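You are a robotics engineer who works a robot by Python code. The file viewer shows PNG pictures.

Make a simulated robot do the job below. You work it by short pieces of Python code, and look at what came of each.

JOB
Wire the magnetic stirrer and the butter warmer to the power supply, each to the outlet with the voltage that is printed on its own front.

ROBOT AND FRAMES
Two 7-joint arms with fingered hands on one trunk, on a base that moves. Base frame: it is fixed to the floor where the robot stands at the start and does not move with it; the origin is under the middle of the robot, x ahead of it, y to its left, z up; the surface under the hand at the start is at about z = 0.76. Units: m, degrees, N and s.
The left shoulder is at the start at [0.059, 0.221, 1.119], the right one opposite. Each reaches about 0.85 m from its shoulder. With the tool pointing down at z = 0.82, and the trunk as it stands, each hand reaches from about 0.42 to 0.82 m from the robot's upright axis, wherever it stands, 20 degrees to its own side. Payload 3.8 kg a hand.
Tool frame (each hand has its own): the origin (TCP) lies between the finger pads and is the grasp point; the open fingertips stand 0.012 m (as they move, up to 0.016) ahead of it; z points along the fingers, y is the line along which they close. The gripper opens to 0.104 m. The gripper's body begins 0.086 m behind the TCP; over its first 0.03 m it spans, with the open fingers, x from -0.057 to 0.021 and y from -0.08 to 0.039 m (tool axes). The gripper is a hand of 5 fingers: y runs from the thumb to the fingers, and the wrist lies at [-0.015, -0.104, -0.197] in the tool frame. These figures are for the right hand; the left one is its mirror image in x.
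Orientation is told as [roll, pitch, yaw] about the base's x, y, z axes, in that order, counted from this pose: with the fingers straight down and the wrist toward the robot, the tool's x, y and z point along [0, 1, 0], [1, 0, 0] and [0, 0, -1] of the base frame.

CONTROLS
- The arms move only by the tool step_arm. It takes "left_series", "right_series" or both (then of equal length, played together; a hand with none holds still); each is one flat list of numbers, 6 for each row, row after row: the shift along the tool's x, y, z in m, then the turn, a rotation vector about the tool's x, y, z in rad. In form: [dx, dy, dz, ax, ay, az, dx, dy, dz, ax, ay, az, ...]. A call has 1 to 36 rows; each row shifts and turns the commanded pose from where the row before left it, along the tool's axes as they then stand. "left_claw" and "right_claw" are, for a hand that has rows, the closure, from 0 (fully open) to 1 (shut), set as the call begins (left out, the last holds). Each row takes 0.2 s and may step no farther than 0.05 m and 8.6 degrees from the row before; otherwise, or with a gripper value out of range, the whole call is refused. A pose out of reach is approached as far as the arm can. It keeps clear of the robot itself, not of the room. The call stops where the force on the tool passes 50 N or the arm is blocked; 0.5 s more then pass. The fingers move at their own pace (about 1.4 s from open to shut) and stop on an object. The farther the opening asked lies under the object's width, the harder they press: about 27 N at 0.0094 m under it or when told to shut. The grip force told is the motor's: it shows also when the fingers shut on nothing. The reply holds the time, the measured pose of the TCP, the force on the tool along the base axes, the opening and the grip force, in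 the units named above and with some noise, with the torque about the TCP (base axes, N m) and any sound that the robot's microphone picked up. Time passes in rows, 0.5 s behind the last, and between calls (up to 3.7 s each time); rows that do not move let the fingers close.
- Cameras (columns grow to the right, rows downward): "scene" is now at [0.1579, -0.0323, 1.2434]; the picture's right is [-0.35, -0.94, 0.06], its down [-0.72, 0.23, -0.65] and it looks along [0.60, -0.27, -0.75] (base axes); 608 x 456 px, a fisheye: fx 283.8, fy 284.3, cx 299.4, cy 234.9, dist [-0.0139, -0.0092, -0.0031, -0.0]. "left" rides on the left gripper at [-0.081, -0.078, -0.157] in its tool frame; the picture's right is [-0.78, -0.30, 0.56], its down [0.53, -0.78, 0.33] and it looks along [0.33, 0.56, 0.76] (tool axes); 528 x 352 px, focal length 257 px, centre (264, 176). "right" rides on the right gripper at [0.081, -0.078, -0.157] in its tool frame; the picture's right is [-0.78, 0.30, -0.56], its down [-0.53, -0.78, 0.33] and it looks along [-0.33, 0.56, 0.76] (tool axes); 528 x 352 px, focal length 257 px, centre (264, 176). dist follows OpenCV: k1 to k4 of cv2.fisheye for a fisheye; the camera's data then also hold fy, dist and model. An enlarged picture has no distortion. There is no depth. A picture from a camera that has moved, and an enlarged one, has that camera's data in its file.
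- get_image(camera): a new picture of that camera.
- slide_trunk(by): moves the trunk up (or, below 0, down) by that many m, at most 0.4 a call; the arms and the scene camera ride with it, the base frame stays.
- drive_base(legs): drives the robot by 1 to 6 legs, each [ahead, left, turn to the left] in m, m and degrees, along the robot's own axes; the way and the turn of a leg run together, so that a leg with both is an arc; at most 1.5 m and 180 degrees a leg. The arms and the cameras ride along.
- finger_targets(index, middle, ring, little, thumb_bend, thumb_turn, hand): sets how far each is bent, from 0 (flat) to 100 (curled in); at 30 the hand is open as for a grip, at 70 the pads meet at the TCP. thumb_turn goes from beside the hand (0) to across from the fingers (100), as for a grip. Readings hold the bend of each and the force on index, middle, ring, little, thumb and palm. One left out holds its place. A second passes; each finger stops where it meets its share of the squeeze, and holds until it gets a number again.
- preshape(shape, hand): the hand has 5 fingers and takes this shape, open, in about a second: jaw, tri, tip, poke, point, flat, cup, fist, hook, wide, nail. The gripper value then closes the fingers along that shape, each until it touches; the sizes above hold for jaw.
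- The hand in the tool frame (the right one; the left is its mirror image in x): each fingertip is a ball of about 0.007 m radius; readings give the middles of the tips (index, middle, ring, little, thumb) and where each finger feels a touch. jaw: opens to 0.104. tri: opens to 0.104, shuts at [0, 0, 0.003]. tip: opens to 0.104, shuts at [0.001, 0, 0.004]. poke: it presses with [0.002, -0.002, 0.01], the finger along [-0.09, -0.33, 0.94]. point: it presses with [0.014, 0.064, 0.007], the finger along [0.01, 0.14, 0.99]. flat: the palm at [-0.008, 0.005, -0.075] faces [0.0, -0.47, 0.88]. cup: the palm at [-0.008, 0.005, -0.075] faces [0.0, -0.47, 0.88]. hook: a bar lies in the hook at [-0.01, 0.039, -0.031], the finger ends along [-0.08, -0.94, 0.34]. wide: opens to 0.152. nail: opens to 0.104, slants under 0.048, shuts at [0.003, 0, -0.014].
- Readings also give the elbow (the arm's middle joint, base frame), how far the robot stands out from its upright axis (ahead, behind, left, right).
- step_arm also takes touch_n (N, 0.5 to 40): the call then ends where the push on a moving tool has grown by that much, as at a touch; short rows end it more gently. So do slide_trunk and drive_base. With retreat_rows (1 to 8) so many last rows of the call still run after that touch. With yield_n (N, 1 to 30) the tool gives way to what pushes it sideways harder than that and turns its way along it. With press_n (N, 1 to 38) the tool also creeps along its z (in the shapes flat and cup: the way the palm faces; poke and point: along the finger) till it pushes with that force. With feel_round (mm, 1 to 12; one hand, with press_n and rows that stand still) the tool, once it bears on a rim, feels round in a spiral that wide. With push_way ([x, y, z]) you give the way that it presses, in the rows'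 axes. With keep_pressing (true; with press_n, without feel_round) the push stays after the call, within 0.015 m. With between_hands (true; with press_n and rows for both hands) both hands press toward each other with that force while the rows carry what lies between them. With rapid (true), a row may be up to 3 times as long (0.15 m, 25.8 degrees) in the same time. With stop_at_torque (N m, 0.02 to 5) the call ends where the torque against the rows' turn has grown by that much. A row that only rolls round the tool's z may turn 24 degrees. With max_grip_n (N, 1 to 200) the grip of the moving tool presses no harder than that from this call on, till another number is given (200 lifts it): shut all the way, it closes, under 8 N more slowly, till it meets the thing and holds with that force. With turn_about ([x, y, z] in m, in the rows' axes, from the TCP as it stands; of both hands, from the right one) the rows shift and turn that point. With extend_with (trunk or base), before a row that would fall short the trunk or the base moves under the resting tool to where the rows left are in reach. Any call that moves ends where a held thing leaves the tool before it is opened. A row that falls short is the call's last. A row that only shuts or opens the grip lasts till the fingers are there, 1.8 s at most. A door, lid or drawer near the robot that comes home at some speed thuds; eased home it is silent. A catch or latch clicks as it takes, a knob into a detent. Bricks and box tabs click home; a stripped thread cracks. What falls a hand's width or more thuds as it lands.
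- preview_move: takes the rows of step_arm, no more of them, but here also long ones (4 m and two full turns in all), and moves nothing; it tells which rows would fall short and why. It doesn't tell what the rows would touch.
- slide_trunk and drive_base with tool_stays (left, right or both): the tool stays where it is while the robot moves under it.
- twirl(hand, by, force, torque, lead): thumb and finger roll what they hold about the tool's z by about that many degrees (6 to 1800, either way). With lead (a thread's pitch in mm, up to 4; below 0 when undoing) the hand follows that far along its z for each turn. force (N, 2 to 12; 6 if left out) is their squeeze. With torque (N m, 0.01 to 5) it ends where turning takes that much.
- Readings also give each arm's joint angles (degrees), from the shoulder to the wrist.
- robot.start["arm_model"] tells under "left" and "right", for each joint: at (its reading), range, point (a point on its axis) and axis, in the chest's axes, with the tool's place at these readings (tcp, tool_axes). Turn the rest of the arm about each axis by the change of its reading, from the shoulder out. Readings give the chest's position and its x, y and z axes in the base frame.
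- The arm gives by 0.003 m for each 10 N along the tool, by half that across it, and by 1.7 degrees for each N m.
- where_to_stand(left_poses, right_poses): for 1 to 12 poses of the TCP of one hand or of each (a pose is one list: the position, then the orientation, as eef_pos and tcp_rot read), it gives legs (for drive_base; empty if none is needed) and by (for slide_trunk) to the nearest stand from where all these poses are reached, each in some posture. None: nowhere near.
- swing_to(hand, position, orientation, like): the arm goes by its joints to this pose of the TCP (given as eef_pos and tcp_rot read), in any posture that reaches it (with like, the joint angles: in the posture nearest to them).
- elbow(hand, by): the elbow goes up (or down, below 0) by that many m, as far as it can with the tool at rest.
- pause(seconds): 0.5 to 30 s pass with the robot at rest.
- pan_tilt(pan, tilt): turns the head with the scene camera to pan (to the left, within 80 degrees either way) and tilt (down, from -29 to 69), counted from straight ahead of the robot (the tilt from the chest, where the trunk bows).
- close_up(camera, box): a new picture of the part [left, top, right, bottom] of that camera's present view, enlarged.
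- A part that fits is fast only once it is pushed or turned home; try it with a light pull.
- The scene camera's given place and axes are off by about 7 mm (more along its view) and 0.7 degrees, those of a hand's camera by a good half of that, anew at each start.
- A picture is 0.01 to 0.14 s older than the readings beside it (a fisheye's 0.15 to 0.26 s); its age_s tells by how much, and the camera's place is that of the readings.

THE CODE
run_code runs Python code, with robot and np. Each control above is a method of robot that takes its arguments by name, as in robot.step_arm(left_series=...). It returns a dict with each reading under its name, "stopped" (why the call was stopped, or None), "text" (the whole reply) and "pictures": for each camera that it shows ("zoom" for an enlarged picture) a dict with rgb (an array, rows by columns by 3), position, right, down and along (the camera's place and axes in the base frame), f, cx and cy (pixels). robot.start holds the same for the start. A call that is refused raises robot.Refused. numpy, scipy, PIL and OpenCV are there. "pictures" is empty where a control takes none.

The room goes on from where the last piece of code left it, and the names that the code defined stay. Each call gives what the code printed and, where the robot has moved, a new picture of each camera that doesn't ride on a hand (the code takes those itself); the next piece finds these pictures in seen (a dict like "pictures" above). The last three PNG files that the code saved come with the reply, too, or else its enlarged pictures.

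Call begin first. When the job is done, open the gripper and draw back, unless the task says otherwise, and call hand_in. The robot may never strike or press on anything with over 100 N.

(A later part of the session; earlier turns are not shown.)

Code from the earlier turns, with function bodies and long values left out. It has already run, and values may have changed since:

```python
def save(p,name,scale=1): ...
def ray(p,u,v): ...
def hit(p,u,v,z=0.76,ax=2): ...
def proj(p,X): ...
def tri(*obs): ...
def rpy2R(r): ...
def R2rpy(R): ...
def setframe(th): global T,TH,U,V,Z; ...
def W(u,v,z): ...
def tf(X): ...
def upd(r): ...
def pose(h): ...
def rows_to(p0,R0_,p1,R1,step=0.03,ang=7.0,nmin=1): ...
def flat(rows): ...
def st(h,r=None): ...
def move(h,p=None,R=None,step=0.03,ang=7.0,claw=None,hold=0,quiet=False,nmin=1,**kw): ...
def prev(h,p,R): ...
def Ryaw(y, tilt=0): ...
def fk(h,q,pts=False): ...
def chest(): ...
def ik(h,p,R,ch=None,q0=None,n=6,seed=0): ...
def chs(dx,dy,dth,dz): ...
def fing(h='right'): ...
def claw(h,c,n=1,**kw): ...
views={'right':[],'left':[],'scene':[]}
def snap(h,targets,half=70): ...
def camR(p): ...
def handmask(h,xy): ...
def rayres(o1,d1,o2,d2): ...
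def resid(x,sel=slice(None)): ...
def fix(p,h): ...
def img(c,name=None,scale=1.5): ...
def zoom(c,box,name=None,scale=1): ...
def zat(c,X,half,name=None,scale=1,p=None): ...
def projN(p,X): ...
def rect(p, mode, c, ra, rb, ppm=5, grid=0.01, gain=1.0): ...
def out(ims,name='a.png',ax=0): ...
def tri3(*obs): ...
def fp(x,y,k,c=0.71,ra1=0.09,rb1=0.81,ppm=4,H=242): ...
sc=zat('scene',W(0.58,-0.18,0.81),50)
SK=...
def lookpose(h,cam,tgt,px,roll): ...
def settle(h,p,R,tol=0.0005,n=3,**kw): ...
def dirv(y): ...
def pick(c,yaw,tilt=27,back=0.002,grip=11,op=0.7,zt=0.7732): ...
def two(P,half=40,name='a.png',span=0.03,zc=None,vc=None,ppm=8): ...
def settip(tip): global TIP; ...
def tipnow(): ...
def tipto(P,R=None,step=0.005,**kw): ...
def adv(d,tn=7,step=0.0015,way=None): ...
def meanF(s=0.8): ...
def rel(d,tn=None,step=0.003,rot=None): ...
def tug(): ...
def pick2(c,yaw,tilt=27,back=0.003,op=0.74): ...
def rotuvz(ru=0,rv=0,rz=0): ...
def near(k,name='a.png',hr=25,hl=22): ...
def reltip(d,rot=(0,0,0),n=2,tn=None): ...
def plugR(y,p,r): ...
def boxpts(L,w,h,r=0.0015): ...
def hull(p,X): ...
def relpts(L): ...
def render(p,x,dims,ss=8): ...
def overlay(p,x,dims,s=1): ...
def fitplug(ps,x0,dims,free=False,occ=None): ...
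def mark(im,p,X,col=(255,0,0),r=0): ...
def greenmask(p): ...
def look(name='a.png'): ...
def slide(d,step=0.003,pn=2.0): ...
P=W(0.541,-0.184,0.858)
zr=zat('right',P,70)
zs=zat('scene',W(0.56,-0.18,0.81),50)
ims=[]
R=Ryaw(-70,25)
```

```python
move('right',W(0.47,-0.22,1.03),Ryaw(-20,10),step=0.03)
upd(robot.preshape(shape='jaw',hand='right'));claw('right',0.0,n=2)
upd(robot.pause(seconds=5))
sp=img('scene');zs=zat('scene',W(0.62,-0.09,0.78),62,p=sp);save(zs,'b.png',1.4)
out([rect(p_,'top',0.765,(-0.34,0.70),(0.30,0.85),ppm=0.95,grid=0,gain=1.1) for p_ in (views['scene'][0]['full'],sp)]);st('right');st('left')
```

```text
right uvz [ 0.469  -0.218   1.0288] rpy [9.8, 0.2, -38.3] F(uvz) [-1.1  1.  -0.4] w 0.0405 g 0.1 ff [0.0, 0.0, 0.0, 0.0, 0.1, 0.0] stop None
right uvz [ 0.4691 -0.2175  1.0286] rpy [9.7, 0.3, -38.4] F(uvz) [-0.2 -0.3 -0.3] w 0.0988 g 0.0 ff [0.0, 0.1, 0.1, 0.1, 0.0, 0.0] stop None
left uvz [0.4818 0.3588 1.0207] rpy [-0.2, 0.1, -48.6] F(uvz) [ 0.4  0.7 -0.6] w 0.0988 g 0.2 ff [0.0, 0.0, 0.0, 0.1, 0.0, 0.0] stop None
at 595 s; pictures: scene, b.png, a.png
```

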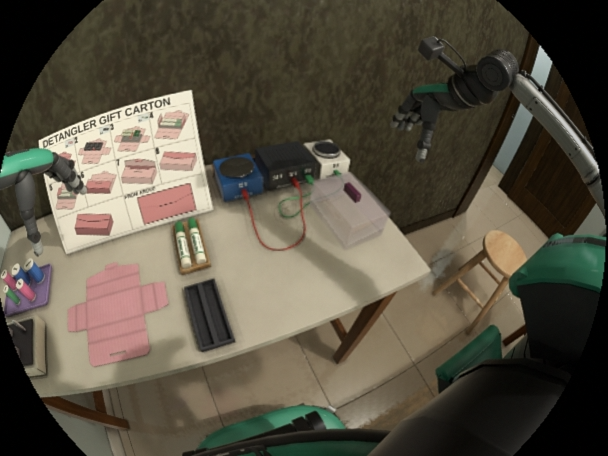

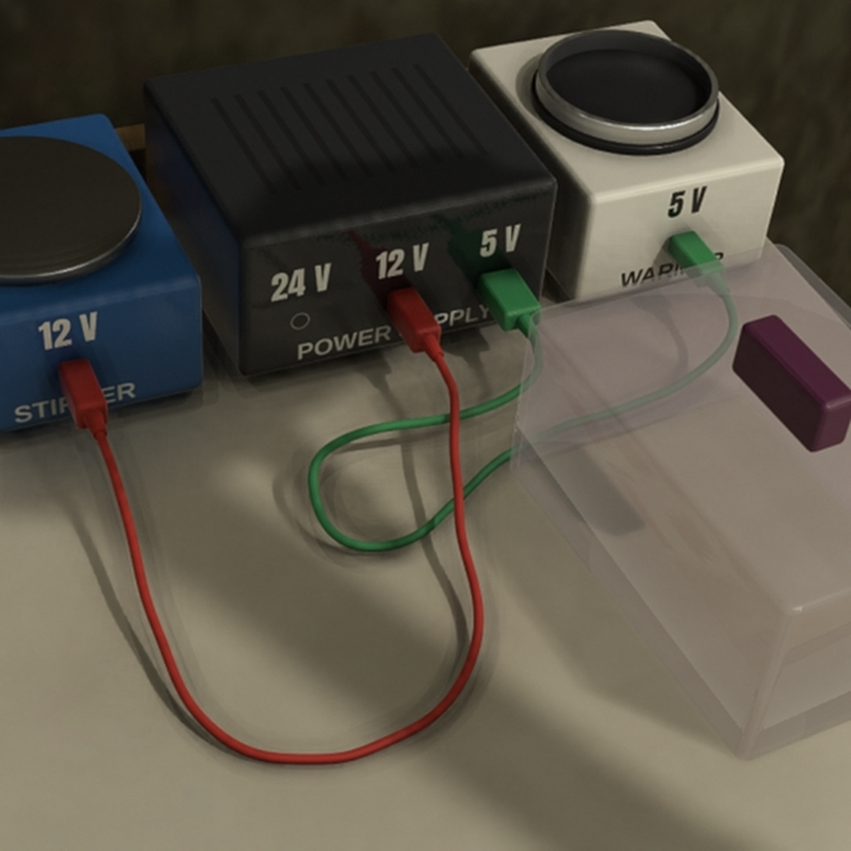

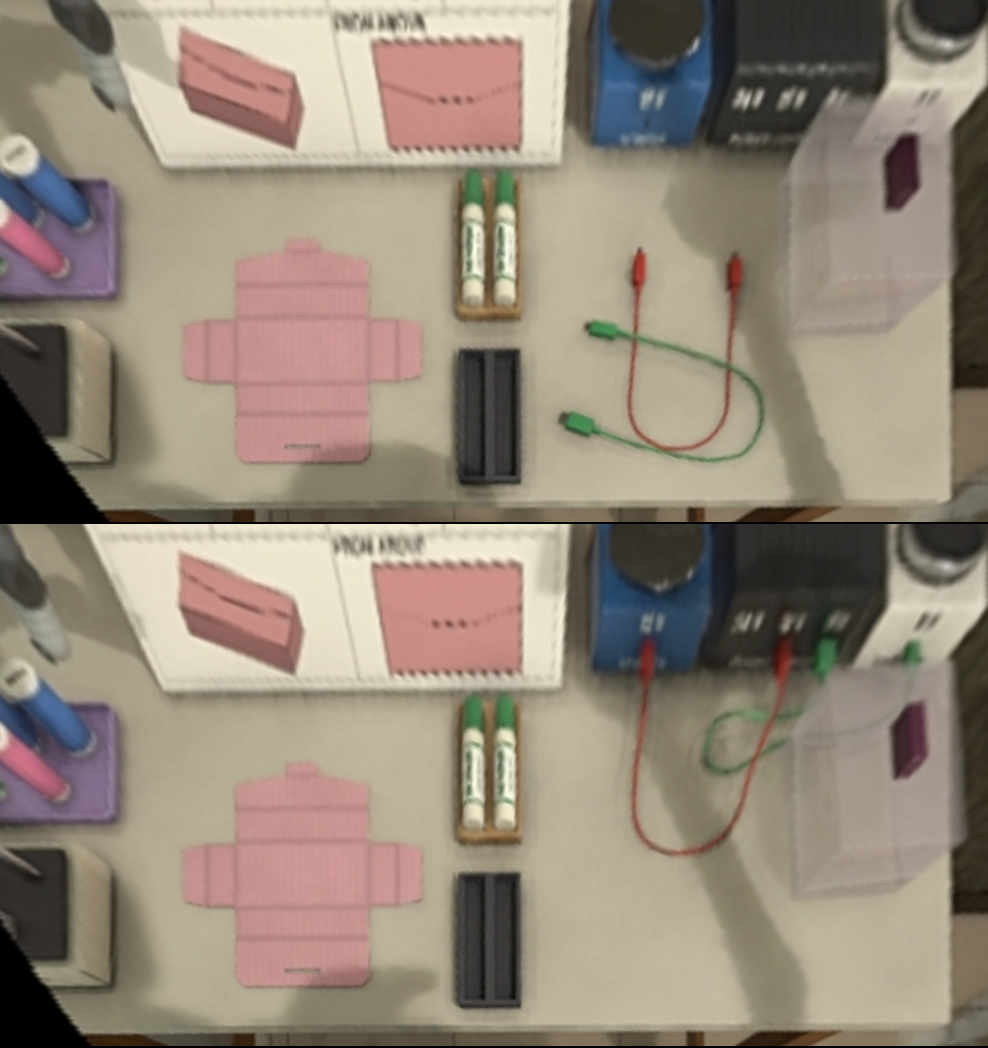

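Request:
hand_in()

```text
Handed in.
```

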